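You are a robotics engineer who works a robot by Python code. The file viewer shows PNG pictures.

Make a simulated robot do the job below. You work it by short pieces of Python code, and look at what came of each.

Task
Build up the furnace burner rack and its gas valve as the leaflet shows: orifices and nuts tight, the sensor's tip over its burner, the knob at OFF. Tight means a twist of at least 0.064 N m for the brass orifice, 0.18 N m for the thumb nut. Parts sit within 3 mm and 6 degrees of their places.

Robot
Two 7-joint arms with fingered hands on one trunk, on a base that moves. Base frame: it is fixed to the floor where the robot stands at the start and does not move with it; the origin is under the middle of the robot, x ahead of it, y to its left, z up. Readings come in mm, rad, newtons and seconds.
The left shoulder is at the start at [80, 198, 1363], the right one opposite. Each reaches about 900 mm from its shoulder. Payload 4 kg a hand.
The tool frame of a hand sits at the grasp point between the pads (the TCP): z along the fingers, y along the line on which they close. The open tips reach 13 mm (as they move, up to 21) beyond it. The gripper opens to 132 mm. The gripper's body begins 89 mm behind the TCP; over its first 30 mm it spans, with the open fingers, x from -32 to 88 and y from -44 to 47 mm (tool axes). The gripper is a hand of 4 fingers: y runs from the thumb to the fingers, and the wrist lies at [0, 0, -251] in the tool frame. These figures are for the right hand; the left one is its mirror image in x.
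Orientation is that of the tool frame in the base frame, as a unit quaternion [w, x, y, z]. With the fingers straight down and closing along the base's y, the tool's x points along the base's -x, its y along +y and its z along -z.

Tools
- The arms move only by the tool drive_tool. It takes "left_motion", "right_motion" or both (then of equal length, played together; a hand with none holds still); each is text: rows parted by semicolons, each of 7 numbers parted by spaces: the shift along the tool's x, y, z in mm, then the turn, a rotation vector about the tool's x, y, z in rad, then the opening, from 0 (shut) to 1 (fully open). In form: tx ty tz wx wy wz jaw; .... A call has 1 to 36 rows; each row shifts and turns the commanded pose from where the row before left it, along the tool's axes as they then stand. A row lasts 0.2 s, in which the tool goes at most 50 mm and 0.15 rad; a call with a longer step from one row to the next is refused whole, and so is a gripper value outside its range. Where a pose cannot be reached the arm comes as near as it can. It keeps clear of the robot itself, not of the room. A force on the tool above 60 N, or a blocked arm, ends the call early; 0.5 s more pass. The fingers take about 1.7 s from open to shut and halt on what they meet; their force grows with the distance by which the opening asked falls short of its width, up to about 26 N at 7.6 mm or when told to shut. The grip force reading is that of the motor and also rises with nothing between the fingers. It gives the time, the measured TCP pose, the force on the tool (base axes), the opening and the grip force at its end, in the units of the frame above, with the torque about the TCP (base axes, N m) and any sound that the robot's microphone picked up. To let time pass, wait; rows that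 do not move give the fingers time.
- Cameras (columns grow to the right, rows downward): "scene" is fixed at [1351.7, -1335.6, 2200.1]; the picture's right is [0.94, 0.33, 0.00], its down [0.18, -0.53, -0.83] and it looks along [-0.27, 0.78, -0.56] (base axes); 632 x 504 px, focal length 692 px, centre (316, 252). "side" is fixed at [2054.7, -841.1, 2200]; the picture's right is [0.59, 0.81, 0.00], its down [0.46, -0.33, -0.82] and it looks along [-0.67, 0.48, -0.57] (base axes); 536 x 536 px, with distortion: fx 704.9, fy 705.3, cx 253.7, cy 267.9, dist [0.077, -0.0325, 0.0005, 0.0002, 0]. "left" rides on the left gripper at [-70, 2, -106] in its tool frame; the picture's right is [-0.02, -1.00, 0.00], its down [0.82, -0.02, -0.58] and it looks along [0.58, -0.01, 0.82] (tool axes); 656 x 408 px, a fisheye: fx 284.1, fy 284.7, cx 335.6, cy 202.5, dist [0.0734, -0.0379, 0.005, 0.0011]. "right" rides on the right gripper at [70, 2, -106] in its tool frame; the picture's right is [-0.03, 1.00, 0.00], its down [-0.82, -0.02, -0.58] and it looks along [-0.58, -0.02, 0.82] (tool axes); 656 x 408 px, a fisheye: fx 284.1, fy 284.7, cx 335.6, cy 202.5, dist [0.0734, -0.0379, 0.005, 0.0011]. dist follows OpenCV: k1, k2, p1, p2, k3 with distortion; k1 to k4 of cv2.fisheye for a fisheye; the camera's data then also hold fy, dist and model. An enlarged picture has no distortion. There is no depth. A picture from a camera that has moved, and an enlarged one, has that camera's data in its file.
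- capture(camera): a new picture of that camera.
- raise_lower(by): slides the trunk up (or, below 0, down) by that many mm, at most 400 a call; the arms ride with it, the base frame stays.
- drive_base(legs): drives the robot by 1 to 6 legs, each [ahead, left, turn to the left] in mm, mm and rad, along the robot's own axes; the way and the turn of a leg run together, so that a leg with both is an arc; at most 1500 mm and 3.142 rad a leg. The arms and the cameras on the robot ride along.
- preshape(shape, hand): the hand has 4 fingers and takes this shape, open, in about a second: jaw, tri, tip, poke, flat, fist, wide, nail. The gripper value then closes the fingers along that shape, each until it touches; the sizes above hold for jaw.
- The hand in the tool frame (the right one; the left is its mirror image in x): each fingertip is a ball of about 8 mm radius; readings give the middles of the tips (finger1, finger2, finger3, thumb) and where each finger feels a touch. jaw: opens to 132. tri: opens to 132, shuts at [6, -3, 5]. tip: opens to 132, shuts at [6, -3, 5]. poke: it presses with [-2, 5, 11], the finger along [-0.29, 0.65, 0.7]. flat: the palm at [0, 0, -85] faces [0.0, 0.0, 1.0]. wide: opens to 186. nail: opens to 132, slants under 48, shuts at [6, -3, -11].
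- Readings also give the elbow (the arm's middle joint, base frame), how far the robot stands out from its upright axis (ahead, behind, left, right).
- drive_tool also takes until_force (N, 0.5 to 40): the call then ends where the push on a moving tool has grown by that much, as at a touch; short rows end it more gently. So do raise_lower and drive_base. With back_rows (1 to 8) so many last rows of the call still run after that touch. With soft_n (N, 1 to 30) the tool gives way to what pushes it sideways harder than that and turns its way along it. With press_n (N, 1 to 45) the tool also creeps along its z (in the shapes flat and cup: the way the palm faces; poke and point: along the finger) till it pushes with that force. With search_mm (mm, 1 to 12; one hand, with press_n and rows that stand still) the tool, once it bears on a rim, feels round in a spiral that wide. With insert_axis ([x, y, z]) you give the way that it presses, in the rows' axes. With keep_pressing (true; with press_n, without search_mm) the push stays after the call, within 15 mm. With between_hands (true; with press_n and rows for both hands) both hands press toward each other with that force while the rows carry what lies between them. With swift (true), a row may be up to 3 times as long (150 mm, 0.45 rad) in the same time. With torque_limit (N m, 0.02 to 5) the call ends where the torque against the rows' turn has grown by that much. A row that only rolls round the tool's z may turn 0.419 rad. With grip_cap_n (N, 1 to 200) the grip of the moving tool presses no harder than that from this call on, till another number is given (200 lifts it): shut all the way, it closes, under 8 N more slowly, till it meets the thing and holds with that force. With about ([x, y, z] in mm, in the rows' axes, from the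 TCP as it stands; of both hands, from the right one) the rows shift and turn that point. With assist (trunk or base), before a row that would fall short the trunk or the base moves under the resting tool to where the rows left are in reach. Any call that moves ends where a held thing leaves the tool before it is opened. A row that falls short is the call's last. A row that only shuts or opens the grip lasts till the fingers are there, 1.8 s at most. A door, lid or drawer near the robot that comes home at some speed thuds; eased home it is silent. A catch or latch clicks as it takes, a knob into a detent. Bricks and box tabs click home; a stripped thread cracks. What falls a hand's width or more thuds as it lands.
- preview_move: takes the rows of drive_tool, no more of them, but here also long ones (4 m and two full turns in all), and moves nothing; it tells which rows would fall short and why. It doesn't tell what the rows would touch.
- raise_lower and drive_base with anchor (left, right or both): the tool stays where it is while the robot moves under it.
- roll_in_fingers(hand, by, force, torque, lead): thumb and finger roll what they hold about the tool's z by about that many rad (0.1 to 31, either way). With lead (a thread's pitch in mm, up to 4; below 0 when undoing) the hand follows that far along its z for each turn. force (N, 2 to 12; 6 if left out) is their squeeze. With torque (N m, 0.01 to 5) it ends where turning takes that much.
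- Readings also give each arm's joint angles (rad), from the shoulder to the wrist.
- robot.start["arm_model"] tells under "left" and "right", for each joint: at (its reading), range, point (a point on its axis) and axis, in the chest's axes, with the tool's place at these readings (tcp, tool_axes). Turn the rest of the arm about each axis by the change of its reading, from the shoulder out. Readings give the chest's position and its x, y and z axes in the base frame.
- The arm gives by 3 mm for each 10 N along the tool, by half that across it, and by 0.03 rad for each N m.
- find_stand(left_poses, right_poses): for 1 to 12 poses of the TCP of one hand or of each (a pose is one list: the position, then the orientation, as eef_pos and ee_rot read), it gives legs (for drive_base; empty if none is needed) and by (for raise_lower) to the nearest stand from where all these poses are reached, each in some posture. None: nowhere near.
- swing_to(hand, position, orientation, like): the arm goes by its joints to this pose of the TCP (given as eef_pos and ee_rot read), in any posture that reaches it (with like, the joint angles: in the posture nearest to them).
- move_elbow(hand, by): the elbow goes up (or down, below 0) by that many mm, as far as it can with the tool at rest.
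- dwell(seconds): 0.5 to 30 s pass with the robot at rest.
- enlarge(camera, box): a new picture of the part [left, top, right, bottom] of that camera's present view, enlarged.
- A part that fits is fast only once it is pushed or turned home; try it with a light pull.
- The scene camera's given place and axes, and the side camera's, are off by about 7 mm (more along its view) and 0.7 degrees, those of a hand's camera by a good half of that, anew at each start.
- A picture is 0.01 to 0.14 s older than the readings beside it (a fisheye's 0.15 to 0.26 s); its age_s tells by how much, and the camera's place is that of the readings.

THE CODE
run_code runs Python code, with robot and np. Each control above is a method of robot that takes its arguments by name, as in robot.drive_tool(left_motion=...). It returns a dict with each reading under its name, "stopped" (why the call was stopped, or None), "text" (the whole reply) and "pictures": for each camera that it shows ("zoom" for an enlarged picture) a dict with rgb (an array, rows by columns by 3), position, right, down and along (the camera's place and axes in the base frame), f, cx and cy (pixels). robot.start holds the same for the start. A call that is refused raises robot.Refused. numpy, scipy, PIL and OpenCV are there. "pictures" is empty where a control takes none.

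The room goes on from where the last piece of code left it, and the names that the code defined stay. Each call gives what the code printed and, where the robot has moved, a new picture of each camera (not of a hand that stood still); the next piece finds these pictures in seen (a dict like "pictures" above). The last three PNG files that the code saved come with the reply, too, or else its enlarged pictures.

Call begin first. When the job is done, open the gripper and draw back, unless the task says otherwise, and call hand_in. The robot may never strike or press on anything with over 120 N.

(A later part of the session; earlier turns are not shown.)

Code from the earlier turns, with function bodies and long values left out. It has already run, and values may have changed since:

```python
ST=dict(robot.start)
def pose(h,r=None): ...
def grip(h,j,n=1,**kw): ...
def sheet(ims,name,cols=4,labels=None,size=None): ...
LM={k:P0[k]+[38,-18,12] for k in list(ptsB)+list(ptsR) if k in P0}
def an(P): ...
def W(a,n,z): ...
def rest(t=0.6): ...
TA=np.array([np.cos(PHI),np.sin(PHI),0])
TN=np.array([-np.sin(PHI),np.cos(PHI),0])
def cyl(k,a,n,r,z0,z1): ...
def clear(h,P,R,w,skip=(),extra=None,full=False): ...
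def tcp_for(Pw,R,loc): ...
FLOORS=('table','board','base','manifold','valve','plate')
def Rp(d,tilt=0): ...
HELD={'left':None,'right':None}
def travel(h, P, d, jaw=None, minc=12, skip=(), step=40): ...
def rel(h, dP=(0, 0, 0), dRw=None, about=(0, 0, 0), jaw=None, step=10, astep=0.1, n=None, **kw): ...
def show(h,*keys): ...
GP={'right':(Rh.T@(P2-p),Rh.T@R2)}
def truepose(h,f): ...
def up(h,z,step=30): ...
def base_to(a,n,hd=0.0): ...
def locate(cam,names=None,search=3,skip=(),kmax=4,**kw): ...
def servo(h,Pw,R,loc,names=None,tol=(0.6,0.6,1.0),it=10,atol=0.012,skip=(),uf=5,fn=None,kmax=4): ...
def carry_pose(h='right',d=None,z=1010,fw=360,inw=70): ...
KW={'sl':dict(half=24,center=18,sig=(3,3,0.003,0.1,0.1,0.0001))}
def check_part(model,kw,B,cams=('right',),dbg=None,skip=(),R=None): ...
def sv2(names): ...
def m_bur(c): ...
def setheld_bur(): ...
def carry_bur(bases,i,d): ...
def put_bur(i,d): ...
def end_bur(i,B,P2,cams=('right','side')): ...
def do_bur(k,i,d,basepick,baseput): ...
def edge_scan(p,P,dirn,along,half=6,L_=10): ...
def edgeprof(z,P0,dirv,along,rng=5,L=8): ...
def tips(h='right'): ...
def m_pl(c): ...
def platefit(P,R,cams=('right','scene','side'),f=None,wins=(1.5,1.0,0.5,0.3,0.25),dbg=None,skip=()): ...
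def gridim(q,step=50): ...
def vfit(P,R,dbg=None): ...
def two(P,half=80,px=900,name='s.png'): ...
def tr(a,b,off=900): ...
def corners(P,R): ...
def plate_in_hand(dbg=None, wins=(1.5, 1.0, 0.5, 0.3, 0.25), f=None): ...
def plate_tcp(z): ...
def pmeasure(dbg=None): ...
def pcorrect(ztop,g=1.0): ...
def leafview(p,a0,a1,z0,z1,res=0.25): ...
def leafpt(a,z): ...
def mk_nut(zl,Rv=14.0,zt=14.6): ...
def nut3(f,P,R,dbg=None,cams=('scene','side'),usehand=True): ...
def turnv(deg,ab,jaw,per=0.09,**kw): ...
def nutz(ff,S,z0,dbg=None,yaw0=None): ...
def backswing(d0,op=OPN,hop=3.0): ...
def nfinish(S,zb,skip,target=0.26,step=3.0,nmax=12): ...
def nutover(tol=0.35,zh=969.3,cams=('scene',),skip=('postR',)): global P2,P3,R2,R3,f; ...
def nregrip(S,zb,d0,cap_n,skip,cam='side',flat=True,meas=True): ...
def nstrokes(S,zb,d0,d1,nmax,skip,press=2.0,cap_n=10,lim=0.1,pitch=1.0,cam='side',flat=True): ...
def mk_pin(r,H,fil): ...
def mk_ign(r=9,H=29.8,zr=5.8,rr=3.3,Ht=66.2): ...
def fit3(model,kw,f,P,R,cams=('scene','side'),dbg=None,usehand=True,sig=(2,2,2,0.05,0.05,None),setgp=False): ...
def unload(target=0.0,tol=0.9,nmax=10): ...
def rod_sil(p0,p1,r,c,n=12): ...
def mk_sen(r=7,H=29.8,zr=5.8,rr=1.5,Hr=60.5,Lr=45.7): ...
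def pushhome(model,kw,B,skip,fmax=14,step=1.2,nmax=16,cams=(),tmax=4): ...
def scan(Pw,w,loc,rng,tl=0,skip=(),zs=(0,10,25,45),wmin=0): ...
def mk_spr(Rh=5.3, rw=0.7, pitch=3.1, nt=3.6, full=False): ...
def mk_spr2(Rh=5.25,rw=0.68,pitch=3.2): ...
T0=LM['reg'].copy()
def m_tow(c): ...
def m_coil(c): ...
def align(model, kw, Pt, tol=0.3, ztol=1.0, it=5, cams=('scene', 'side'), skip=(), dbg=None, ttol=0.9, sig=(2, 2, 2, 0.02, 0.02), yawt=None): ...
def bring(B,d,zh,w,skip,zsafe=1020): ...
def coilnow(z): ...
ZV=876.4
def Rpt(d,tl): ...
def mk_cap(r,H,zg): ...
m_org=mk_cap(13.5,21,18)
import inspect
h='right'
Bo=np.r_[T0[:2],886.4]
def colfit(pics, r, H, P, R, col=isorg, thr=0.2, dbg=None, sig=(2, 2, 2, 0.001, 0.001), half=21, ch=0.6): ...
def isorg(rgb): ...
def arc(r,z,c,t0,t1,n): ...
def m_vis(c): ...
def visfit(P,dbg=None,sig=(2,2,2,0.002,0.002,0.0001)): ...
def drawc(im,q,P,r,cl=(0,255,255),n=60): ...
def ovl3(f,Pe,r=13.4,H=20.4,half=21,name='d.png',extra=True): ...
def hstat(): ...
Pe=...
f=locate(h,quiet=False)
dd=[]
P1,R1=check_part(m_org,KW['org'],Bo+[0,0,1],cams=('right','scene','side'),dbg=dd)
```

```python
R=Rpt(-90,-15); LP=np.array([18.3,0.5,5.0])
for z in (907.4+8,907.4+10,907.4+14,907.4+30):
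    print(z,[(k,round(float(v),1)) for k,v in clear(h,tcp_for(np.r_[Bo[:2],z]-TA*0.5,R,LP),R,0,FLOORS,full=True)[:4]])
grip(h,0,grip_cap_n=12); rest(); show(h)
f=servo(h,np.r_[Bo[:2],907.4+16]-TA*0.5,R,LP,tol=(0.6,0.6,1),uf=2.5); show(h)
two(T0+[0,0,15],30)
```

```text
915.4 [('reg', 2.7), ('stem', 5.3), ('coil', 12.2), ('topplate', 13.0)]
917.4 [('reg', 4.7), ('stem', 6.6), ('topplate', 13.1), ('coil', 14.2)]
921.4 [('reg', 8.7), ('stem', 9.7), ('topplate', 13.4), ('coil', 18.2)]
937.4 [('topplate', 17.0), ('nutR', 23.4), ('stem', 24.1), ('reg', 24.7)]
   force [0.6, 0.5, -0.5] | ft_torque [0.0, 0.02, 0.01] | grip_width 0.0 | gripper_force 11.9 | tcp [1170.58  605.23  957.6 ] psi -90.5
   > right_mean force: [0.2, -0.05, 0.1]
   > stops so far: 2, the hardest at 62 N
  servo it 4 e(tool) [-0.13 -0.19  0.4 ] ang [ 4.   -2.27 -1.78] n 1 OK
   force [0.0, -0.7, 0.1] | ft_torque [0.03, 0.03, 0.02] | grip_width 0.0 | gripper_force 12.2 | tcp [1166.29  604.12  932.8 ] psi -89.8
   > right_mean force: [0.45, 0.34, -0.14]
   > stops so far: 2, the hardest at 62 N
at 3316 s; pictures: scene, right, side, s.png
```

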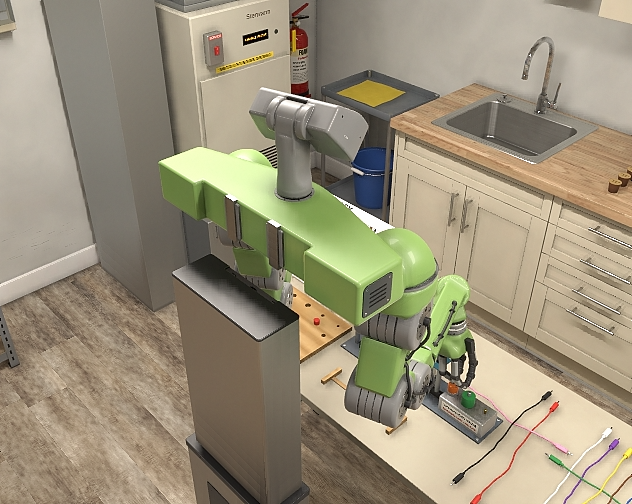

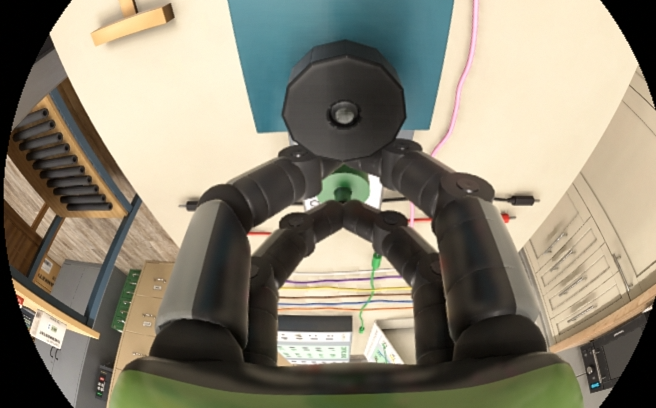

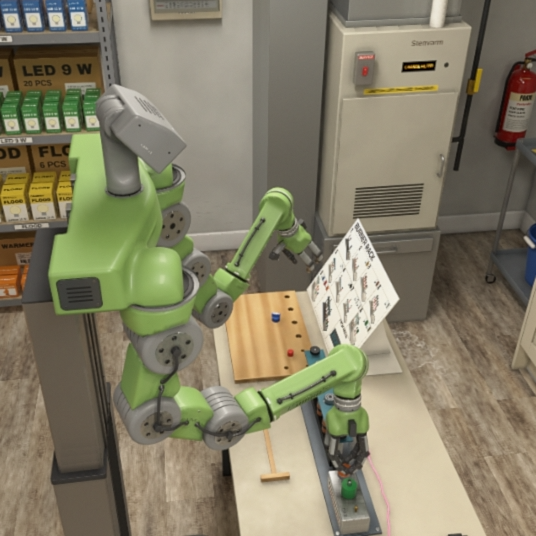

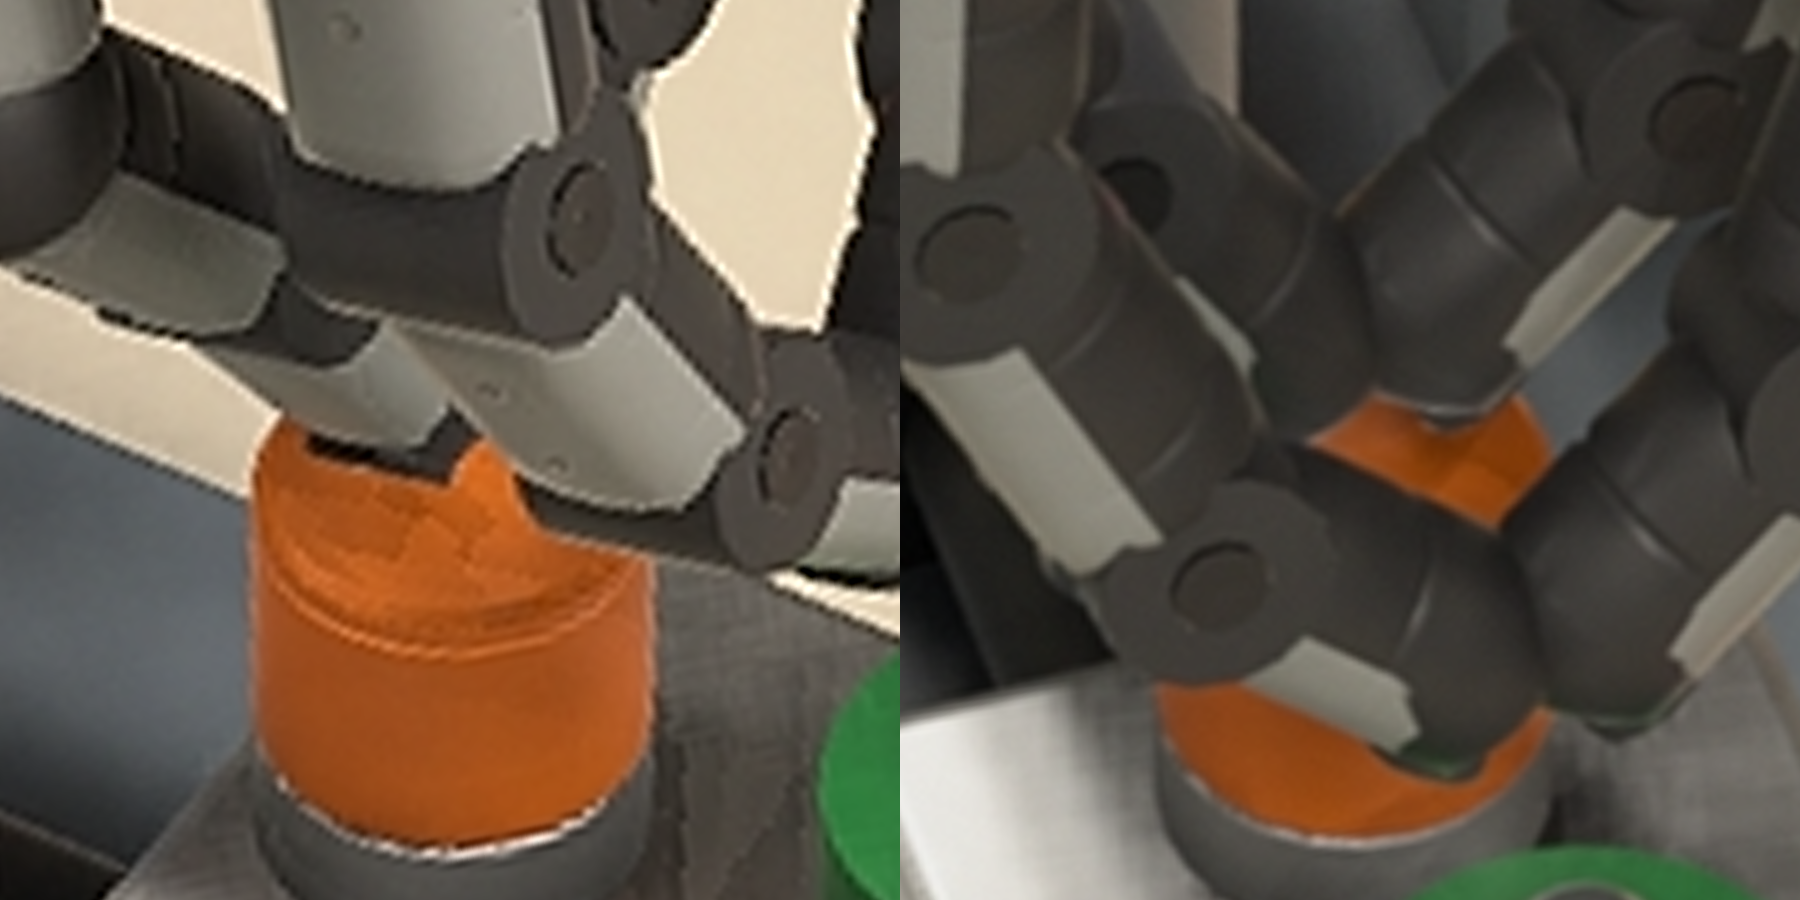

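```python
r=rel(h,[0,0,-9],step=0.8,until_force=1.5)
for i in range(12):
    rest(0.5); F=an(ST['right_mean force']); f=locate(h,quiet=True,names=['postR']); p,Rh=truepose(h,f)
    print(i,'F',F,an(ST['right_ft_torque']),'ball',an(p+Rh@LP-Bo),[l for l in (r['text']+ST['text']).split('\n') if 'snap' in l or 'click' in l or 'heard' in l])
    if F[2]>12.5 or np.linalg.norm(F[:2])>5: break
    r=rel(h,[0,0,-0.9],step=0.45)
two(T0+[0,0,5],30,name='s0.png')
rel(h,[0,0,8],step=1.5); rel(h,[0,0,40],step=6,until_force=3); rest()
dd=[]; P1,R1=check_part(m_org,KW['org'],Bo,cams=('right','scene','side'),dbg=dd); sheet(dd,'d.png',3); show(h)
```

```text
STOP: stopped in row 10 (right hand): the force on the tool changed by as much as was asked; the commanded pose now 
0 F [-0.21  0.02  1.34] [ 0.01  0.03 -0.01] ball [-1.34 -0.14 32.97] []
1 F [ 0.24 -0.06  1.61] [ 0.01 -0.03  0.01] ball [-0.31  0.21 33.15] []
2 F [ 0.64 -0.95  4.25] [-0.03  0.09  0.03] ball [-1.19 -0.1  32.59] []
3 F [ 1.47 -1.81  6.61] [0.   0.1  0.04] ball [-1.28  0.04 32.5 ] []
4 F [ 0.34 -1.64  8.06] [-0.02  0.17  0.05] ball [-0.94 -0.13 31.83] []
5 F [ 0.62 -1.49  8.2 ] [-0.03  0.19  0.  ] ball [-0.91 -0.13 31.84] []
  !! heard: snap
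6 F [ 0.87 -1.86 10.42] [-0.06  0.16  0.02] ball [-0.95 -0.1  31.82] ['heard: snap']
7 F [ 2.23 -3.26 13.43] [-0.07  0.2   0.05] ball [-1.18  0.17 31.67] []
  part off its place by [-0.48  0.58  0.09] tilt [ 1.17 -1.58] inl 0.68
   force [0.3, -0.2, 0.2] | ft_torque [-0.01, 0.02, 0.02] | grip_width 0.0 | gripper_force 12.3 | tcp [1167.3   603.31  969.5 ] psi -89.8
   > right_mean force: [-0.12, 0.15, -0.02]
   > stops so far: 2, the hardest at 62 N
at 3330 s; pictures: scene, right, side, s0.png, d.png
```

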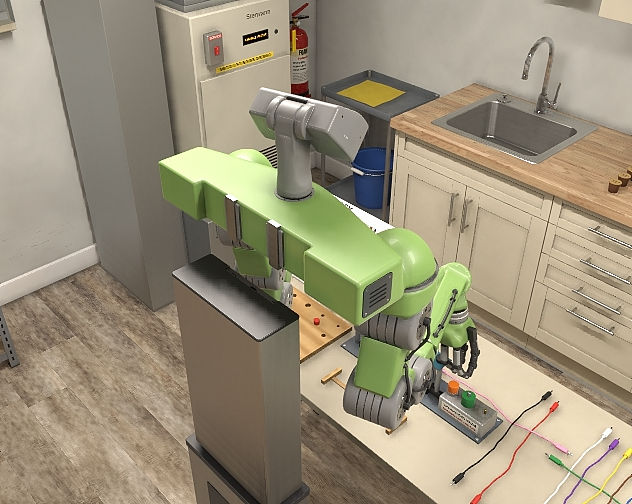

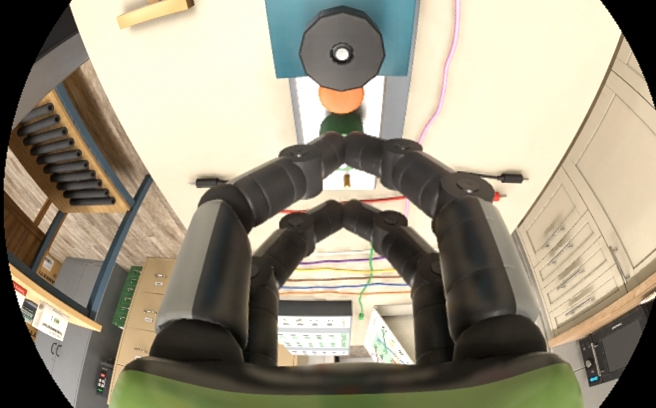

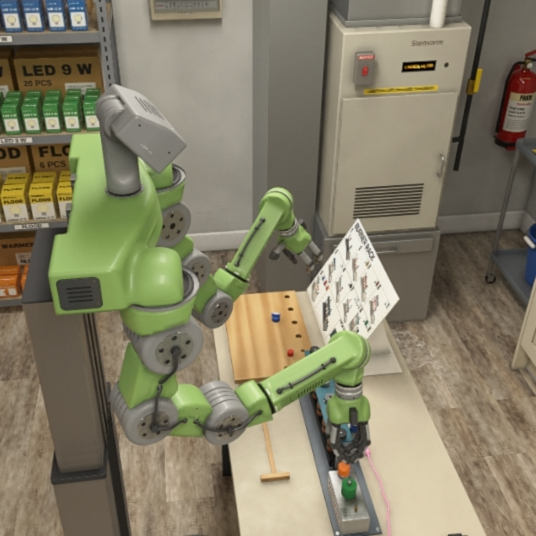

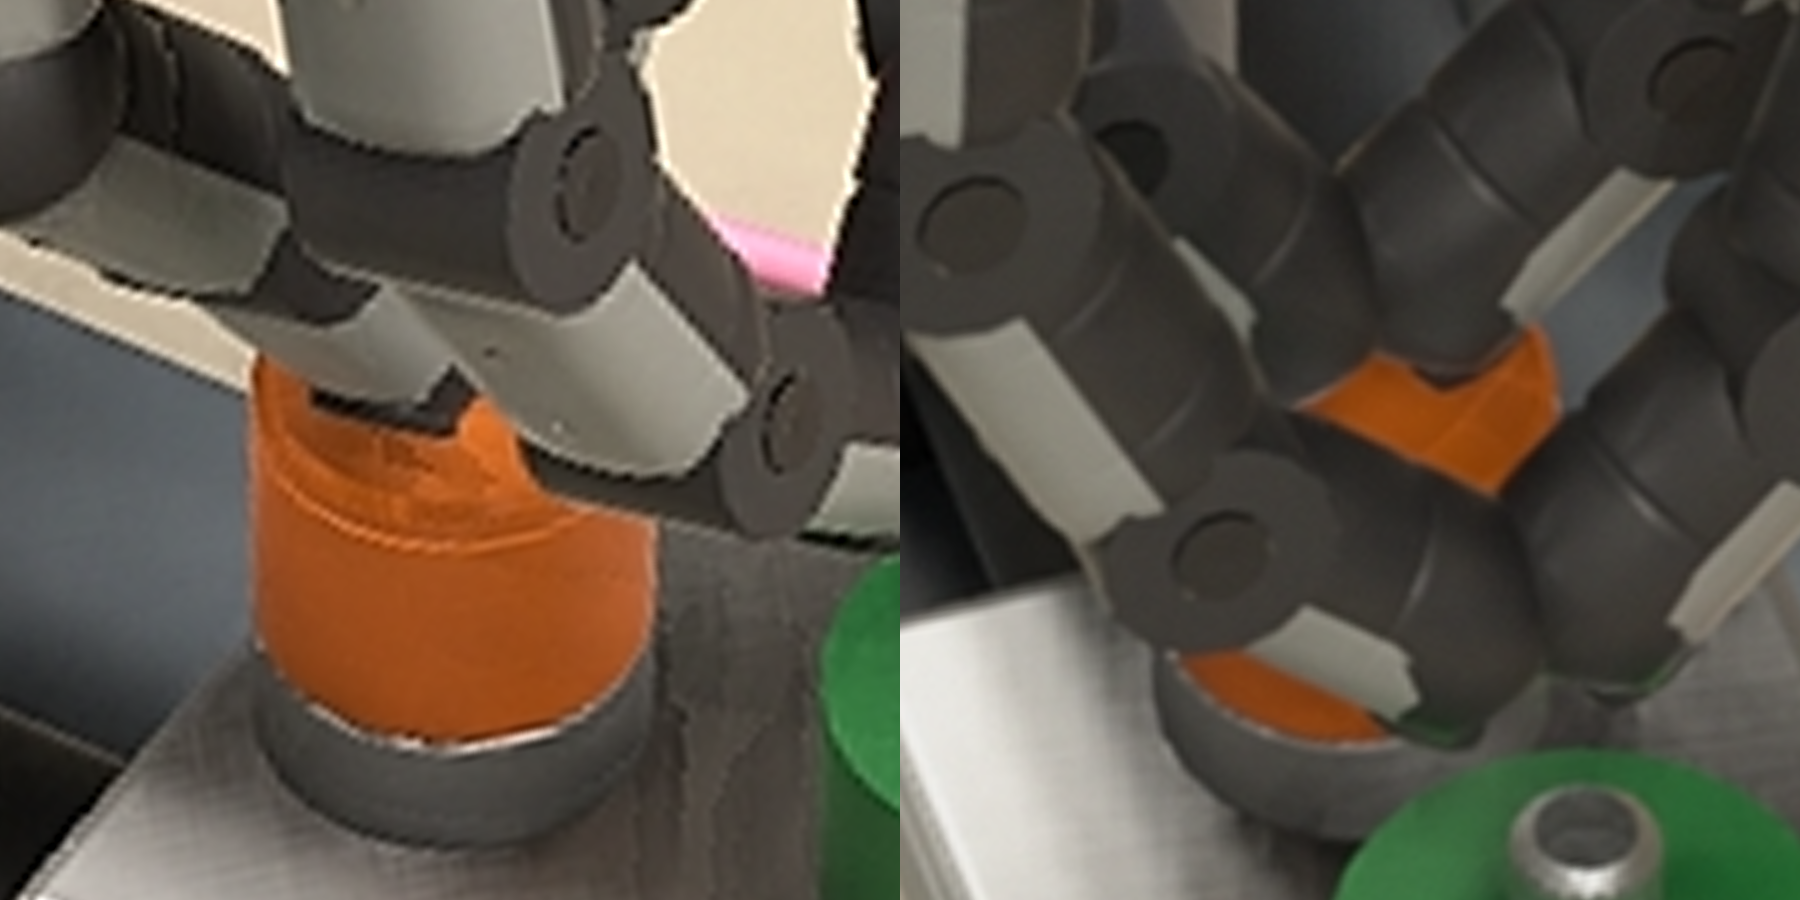

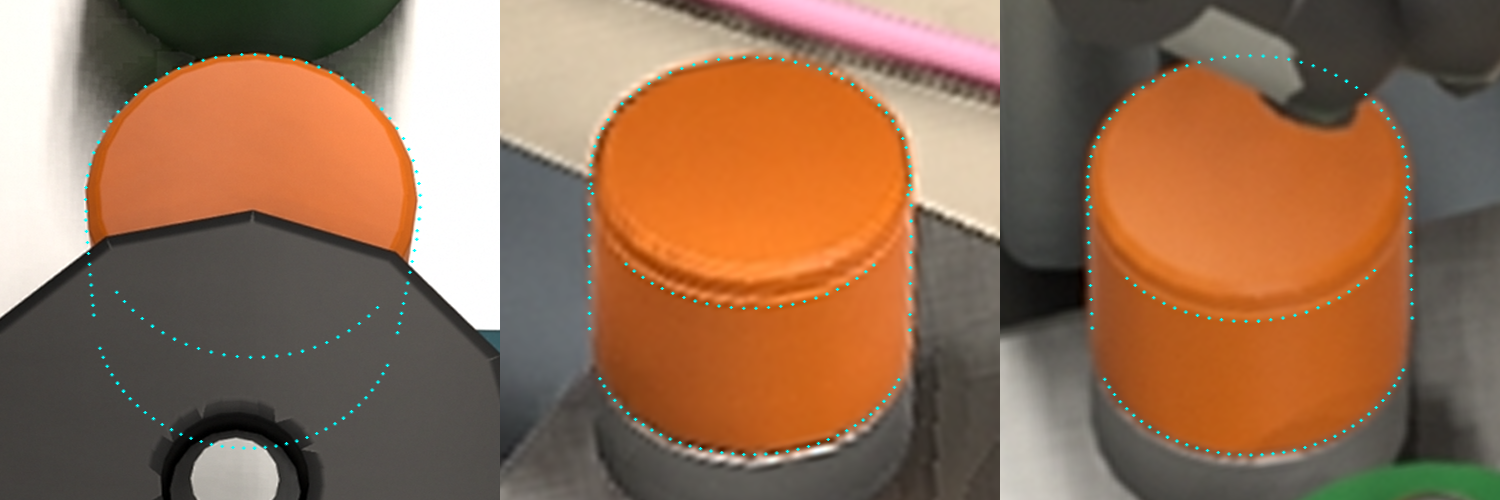

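```python
cyl('orange',1150.33,603.57,13.5,886.4,907.6)
fs=[k for k,v in globals().items() if inspect.isfunction(v) and not k.startswith('_')]
print(fs)
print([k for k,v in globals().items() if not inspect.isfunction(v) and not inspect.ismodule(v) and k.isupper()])
import linecache
ks=[k for k in linecache.cache if not k.startswith('/')]
print(len(ks),ks[:5],ks[-5:])
```

```text
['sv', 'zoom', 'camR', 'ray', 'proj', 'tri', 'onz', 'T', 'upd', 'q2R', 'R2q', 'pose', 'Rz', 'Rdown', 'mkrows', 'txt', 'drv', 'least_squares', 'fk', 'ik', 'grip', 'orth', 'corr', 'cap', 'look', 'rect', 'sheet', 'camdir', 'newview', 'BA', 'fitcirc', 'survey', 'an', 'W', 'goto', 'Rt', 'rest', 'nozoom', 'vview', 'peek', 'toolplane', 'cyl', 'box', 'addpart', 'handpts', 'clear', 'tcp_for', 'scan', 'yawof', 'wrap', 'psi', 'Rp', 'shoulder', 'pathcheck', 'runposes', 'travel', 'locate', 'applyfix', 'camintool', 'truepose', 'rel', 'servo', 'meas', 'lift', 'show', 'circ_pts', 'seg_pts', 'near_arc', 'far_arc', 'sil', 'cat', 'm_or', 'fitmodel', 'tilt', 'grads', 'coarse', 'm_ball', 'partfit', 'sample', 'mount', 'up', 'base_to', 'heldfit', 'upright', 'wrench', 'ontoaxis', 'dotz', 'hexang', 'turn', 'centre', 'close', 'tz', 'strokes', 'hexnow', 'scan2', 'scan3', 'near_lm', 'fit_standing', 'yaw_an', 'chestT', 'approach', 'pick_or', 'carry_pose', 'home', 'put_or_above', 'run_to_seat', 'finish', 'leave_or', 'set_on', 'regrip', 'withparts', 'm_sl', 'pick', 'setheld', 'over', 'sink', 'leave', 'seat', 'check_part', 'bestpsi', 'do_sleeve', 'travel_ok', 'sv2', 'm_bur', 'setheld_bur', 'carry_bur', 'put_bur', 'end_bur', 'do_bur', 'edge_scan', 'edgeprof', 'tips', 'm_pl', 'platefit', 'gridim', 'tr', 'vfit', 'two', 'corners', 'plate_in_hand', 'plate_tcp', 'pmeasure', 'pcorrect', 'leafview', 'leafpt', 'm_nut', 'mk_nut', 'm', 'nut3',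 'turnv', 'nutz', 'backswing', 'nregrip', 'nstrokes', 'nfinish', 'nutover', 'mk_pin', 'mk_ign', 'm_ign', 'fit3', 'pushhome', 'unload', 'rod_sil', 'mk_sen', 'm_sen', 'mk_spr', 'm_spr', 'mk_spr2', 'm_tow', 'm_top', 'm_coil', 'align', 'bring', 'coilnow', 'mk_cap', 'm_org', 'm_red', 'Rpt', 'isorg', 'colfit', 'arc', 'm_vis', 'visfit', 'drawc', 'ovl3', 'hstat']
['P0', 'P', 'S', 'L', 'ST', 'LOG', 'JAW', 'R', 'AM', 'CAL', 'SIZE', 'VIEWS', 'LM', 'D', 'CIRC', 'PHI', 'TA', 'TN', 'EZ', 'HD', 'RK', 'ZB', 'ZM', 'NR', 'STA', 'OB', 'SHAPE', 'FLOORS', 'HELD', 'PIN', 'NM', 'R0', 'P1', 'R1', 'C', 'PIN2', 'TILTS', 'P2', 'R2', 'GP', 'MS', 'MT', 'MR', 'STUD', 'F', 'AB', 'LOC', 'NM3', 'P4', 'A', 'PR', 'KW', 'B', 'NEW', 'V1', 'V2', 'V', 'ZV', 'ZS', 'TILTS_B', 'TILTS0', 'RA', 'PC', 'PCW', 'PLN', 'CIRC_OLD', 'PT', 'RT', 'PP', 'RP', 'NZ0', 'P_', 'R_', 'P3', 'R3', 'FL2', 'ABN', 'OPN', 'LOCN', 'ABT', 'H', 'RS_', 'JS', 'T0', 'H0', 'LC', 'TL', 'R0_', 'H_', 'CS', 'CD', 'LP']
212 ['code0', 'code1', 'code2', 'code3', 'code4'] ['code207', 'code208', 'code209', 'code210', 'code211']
at 3330 s; pictures: none, as the robot has not moved
```

```python
Bc=W(1198.3,603.68,ZV); R=Rp(-90); LP=np.array([18.3,0.5,5.0])
for z in (915,917,925,945):
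    print(z,[(k,round(float(v),1)) for k,v in clear(h,tcp_for(np.r_[Bc[:2],z],R,LP),R,13,FLOORS,full=True)[:4]])
p,Rh=pose(h); rel(h,np.r_[Bc[:2],960]-(p+Rh@LP),R@Rh.T,LP,jaw=0.1,step=6,astep=0.04,until_force=3)
f=servo(h,np.r_[Bc[:2],955],R,LP,tol=(1,1,2),uf=2.5); show(h,'fingertips')
rel(h,[0,0,-24],step=4,until_force=2.5)
f=servo(h,np.r_[Bc[:2],929],R,LP,tol=(0.6,0.4,1.2),uf=2.5); show(h,'fingertips')
two(Bc+[0,0,40],30)
```

```text
915 [('stem', 1.0), ('coil', 2.4), ('shaft', 20.0), ('orange', 29.5)]
917 [('stem', 1.0), ('coil', 4.4), ('shaft', 21.7), ('orange', 30.0)]
925 [('stem', 4.4), ('coil', 12.4), ('shaft', 29.0), ('orange', 32.7)]
945 [('stem', 22.0), ('coil', 32.4), ('orange', 44.5), ('shaft', 48.0)]
  servo it 1 e(tool) [-0.21  0.23  0.33] ang [-0.92  2.96  0.31] n 2 OK
   force [-0.6, -0.3, -0.7] | ft_torque [0.0, -0.03, 0.01] | grip_width 11.8 | gripper_force 0.0 | fingertips [[18.7, 13.9, 6.0], [-17.9, 13.6, 5.8], [-17.3, -14.4, 5.3], [19.3, -14.7, 5.9]] | tcp [1217.47  604.73  959.7 ] psi -90.1
   > right_mean force: [-0.28, -0.01, 0.19]
   > stops so far: 2, the hardest at 62 N
  servo it 2 e(tool) [ 0.09  0.37 -0.55] ang [-2.38  0.74  1.14] n 2 OK
   force [0.1, -0.3, 0.2] | ft_torque [-0.01, 0.01, 0.01] | grip_width 11.8 | gripper_force 0.2 | fingertips [[18.7, 13.9, 6.0], [-17.9, 13.6, 5.8], [-17.3, -14.4, 5.3], [19.3, -14.7, 5.9]] | tcp [1218.4   603.65  931.2 ] psi -90.1
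   > right_mean force: [-0.16, -0.41, 0.29]
   > stops so far: 2, the hardest at 62 N
at 3339 s; pictures: scene, right, side, s.png
```

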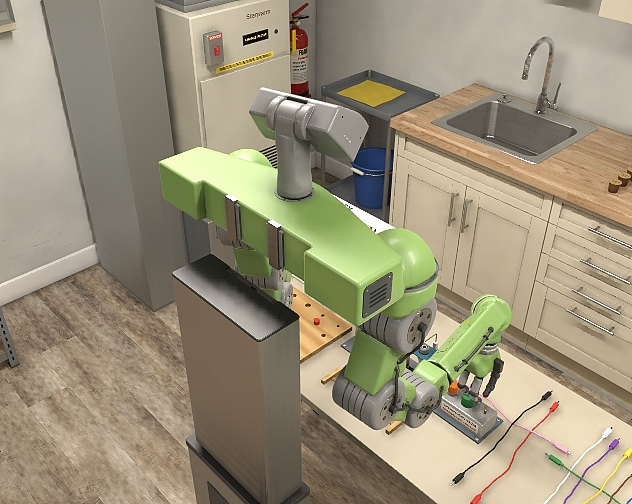

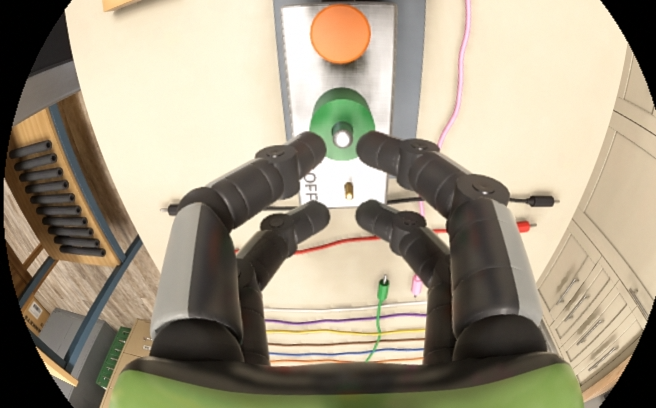

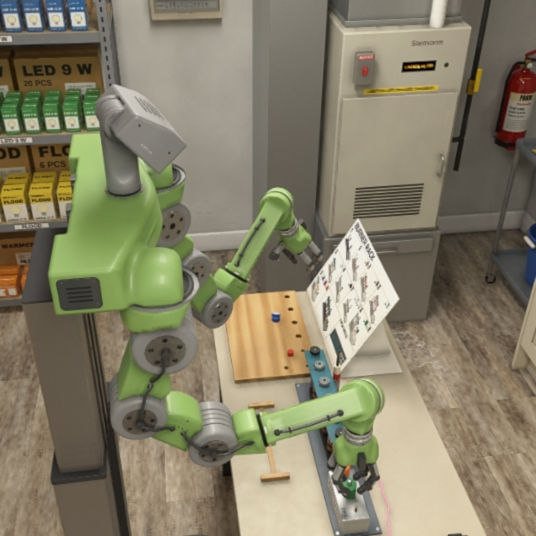

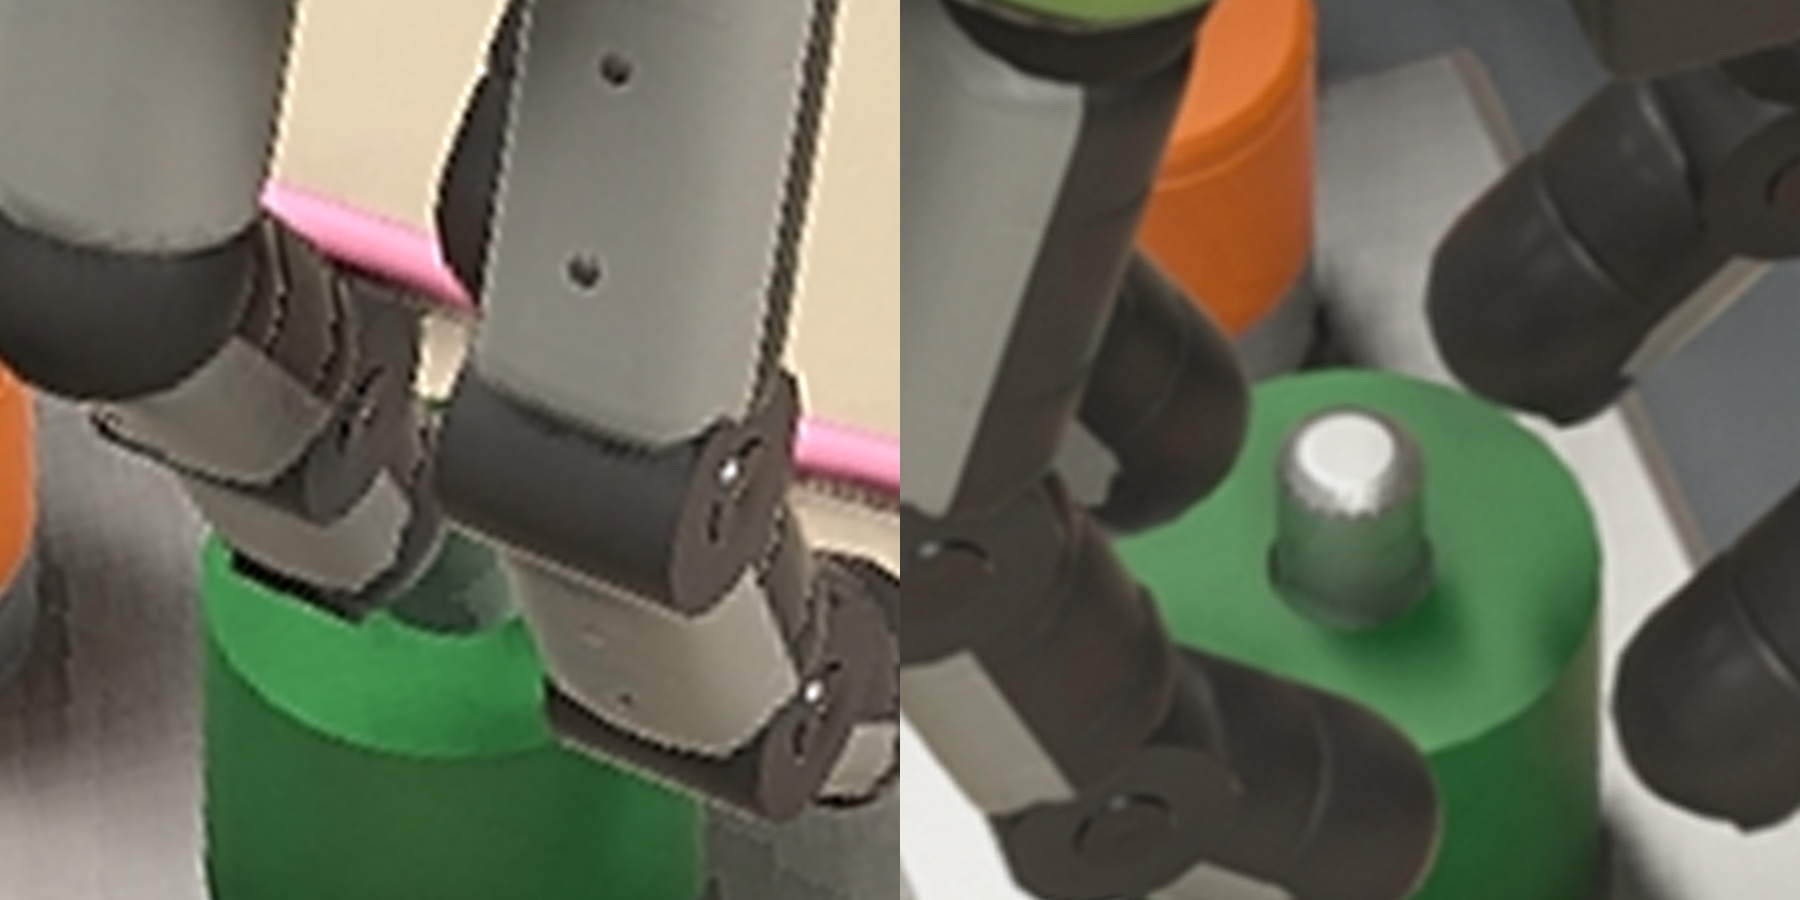

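```python
def pressdown(dz,fmax=12.5,names=None,B=None,loc=None,nmax=12,lat=5,step=0.9):
    r=rel(h,[0,0,-dz],step=0.9,until_force=1.5); heard=[]
    for i in range(nmax):
        tx=r['text']; rest(0.5); F=an(ST['right_mean force']); f=locate(h,quiet=True,names=names); p,Rh=truepose(h,f)
        hd=[l for l in (tx+'\n'+ST['text']).split('\n') if 'heard' in l]; heard+=hd
        print(' ',i,'F',F,'T',an(ST['right_ft_torque']),'ball',an(p+Rh@loc-B),'w',ST['right_grip_width'],hd)
        if F[2]>fmax or np.linalg.norm(F[:2])>lat: break
        r=rel(h,[0,0,-step],step=step/2)
    return heard
pressdown(16,B=Bc,loc=LP)
two(Bc+[0,0,30],30,name='s0.png'); show(h,'fingertips')
rel(h,[0,0,8],step=1.5); rel(h,[0,0,45],step=6,until_force=3); rest()
```

```text
STOP: stopped in row 17 (right hand): the force on the tool changed by as much as was asked; the commanded pose now 
  0 F [0.21 0.34 0.64] T [-0.03  0.04  0.  ] ball [ 0.71  0.71 38.23] w 12.0 []
  1 F [ 0.07 -0.18  0.81] T [0.01 0.03 0.  ] ball [ 0.63  0.5  38.2 ] w 11.8 []
  2 F [ 0.5  -0.49  3.81] T [-0.02  0.04  0.02] ball [ 0.92  0.01 37.8 ] w 13.4 []
  3 F [ 0.67 -1.05  6.21] T [-0.07  0.11  0.02] ball [ 0.42  0.8  38.37] w 12.6 []
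  4 F [ 0.95 -0.83  7.5 ] T [-0.04  0.14  0.02] ball [ 0.44  0.58 38.53] w 12.6 []
  5 F [ 1.24 -1.79 10.44] T [-0.09  0.18  0.05] ball [ 0.3   0.86 38.45] w 12.7 []
  6 F [ 1.63 -2.1  10.25] T [-0.14  0.19 -0.01] ball [ 0.25  0.75 38.32] w 13.1 []
  7 F [ 1.   -1.13 10.75] T [-0.06  0.19  0.05] ball [ 0.08  1.03 38.16] w 14.0 []
  8 F [ 0.52 -1.25 14.16] T [-0.03  0.24 -0.02] ball [-0.82  1.11 38.98] w 12.5 []
   force [-0.4, 0.4, 12.7] | ft_torque [0.09, 0.22, -0.02] | grip_width 12.5 | gripper_force 0.1 | fingertips [[18.4, 14.5, 5.2], [-17.9, 13.6, 5.8], [-17.3, -14.4, 5.3], [18.1, -15.3, 4.6]] | tcp [1217.5   606.12  918.4 ] psi -90.1
   > right_mean force: [-0.15, -1.34, 14.16]
   > right_touch: [[16.6, 14.1, 14.5], -, -, [18.4, -15.9, 14.5]]
   > stops so far: 2, the hardest at 62 N
at 3358 s; pictures: scene, right, side, s0.png
```

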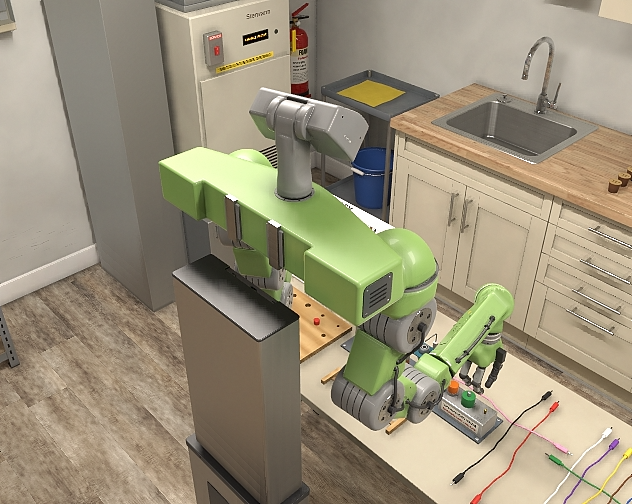

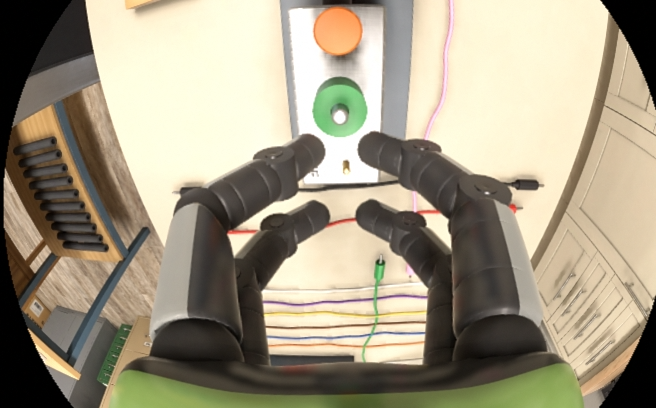

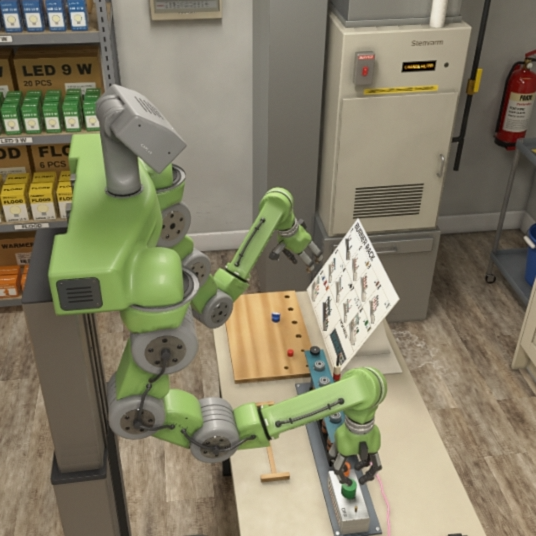

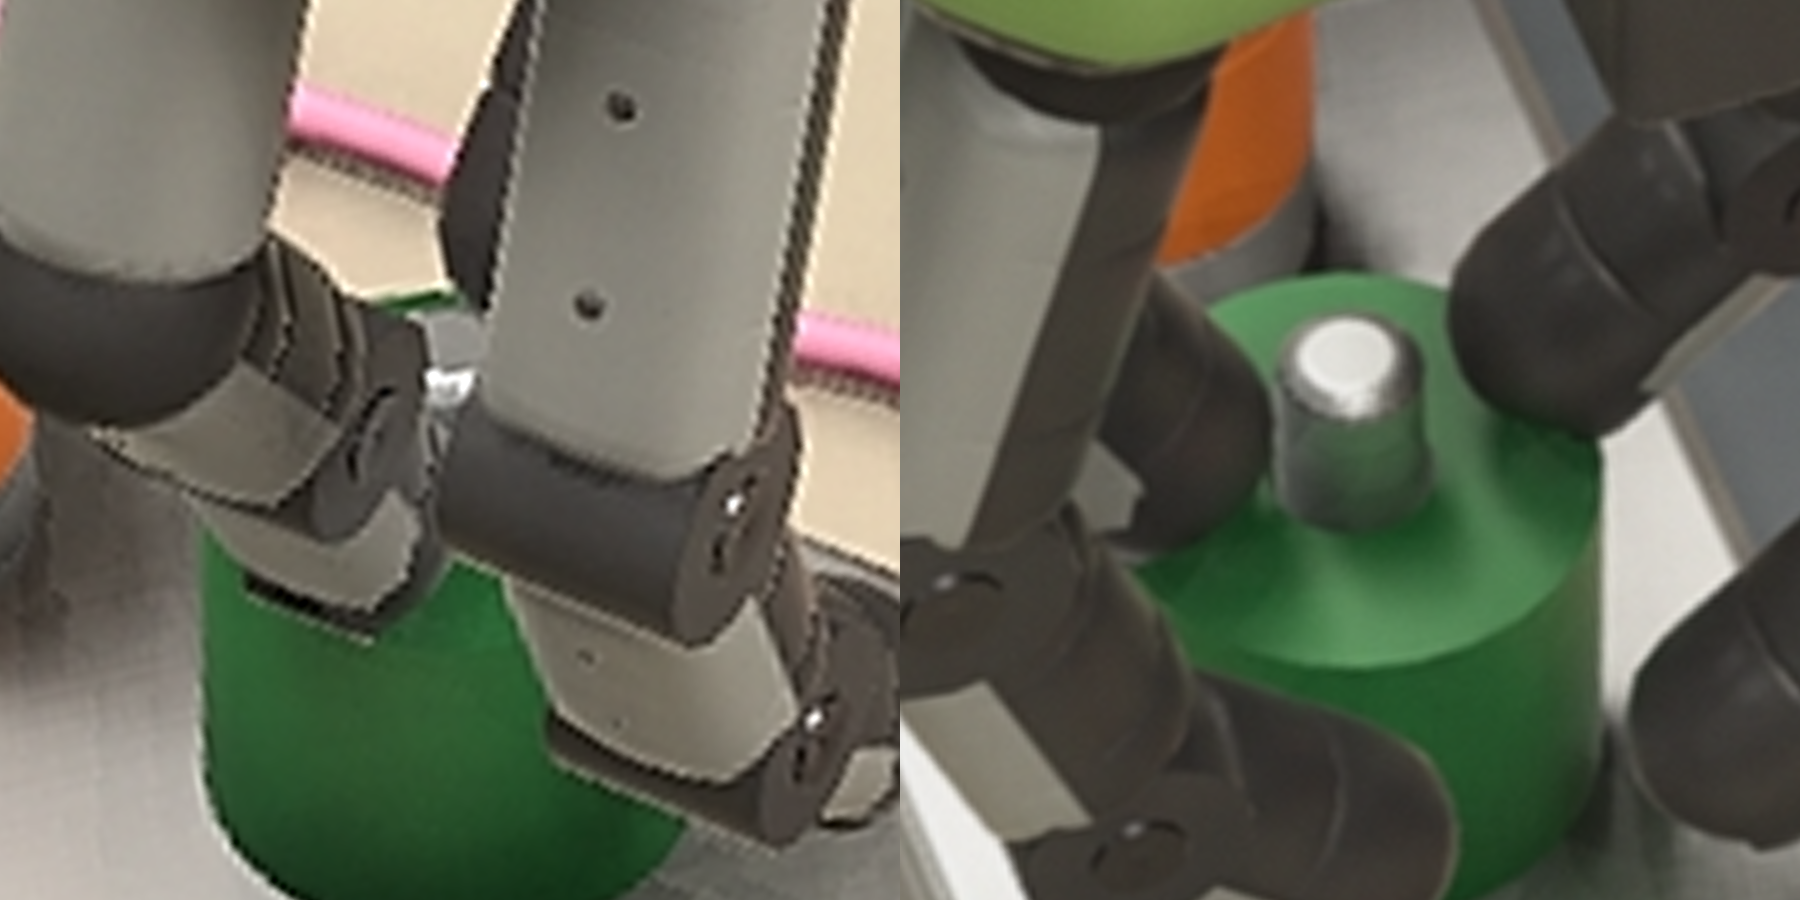

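```python
up(h,1045,step=15)
travel(h,carry_pose(z=1050),0,jaw=0)
base_to(830,135)
Pb3=LM['b3'].copy(); print(an(Pb3))
scan(Pb3+[0,0,10],0,LP,range(-120,200,20),skip=('b3',),zs=(0,10,25,45))
scan(LM['b2']+[0,0,10],0,LP,range(-120,200,20),skip=('b2',),zs=(0,10,25,45))
```

```text
base [832.13 133.27   0.  ] 0.005 None
[988.33 604.52 966.18]
w 0 tilt 0 -120:5sen -100:5b4 -80:5b4 -60:8 -40:12 -20:15 0:15 20:15 40:15 60:8 80:5b2 100:5b2 120:7b2 140:15 160:15 180:15 
w 0 tilt 0 -120:8 -100:4b3 -80:5b3 -60:7b3 -40:15 -20:15 0:15 20:15 40:14 60:8 80:5b1 100:5b1 120:8 140:15 160:15 180:15
at 3364 s; pictures: scene, right, left, side
```

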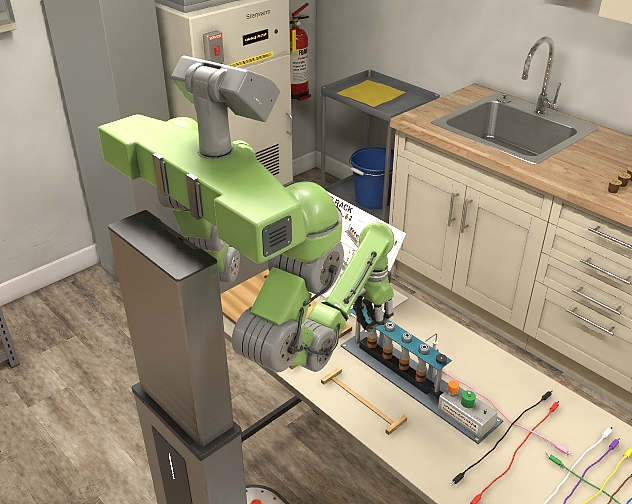

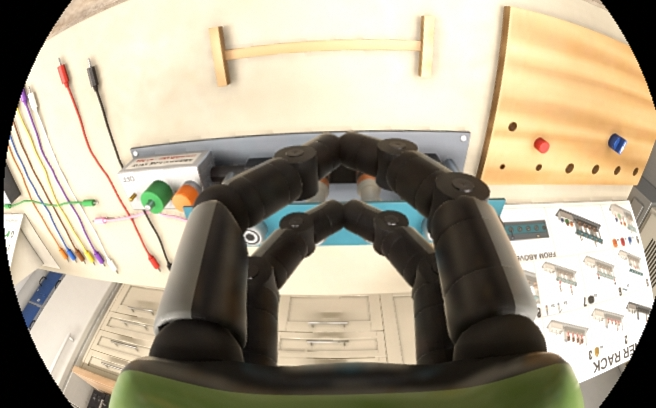

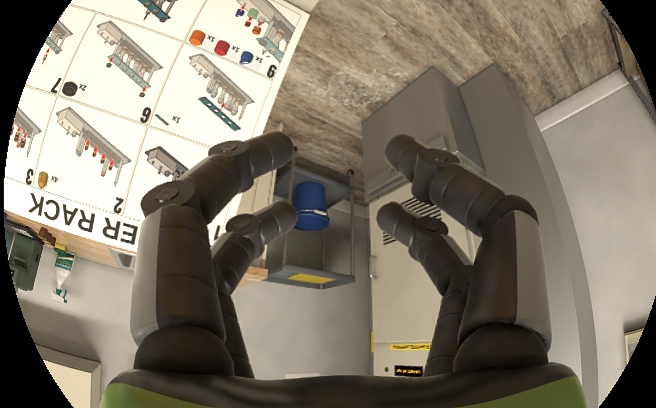

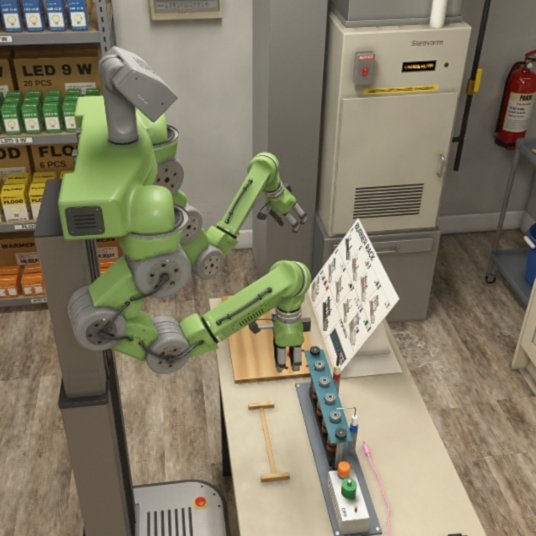

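```python
R=Rp(0)
travel(h,tcp_for(Pb3+[0,0,55],R,LP),0)
f=servo(h,Pb3+[0,0,50],R,LP,tol=(0.8,0.8,2),uf=2.5)
rel(h,[0,0,-33],step=4,until_force=2.5)
f=servo(h,Pb3+[0,0,16],R,LP,tol=(0.8,0.8,1.5),uf=2.5,it=4)
hd=pressdown(10,B=Pb3,loc=LP)
two(Pb3+[0,0,0],30,name='s0.png'); show(h,'fingertips')
rel(h,[0,0,8],step=1.5); rel(h,[0,0,60],step=8,until_force=3); rest()
```

```text
travel err [ 3.37  0.56 -2.28]
  servo it 2 e(tool) [ 0.06  0.05 -0.36] ang [-2.62 -2.3  -2.14] n 4 OK
  servo it 0 e(tool) [-0.16 -0.14  0.05] ang [-2.19 -0.78 -1.99] n 4 OK
  STOP: stopped in row 10 (right hand): the force on the tool changed by as much as was asked; the commanded pose now 
  0 F [ 0.31 -0.24  0.96] T [-0.01 -0.02  0.  ] ball [ 0.07 -0.63  9.97] w 0.1 []
  1 F [ 0.3  -0.25  1.29] T [-0.03 -0.01 -0.02] ball [-0.33 -0.51  9.77] w 0.1 []
  2 F [0.55 0.27 3.65] T [-0.11 -0.05  0.01] ball [-0.32 -0.18  9.69] w 0.1 []
  3 F [ 0.83 -0.7   4.76] T [-0.09  0.01  0.  ] ball [-0.32 -0.18  9.67] w 0.1 []
  4 F [ 0.63 -1.02  5.91] T [-0.14  0.    0.03] ball [-0.55  0.06  9.58] w 0.1 []
  5 F [0.29 0.16 7.59] T [-0.15 -0.02  0.02] ball [-0.37 -0.32  9.5 ] w 0.1 []
  6 F [ 0.86 -1.23  9.97] T [-0.23 -0.05  0.03] ball [-0.55  0.15  9.44] w 0.1 []
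  7 F [ 0.43 -1.86 13.77] T [-0.29 -0.03  0.03] ball [-0.5   0.19  9.31] w 0.1 []
   force [0.1, -2.2, 14.1] | ft_torque [-0.27, 0.11, 0.03] | grip_width 0.1 | gripper_force 12.1 | fingertips [[18.2, 3.8, 5.5], [-17.3, 5.0, 4.9], [-18.1, -4.9, 4.6], [17.9, -6.4, 4.0]] | tcp [989.52 624.3  979.  ] psi 0.1
   > right_mean force: [-0.52, -1.84, 13.77]
   > stops so far: 2, the hardest at 62 N
at 3388 s; pictures: scene, right, side, s0.png
```

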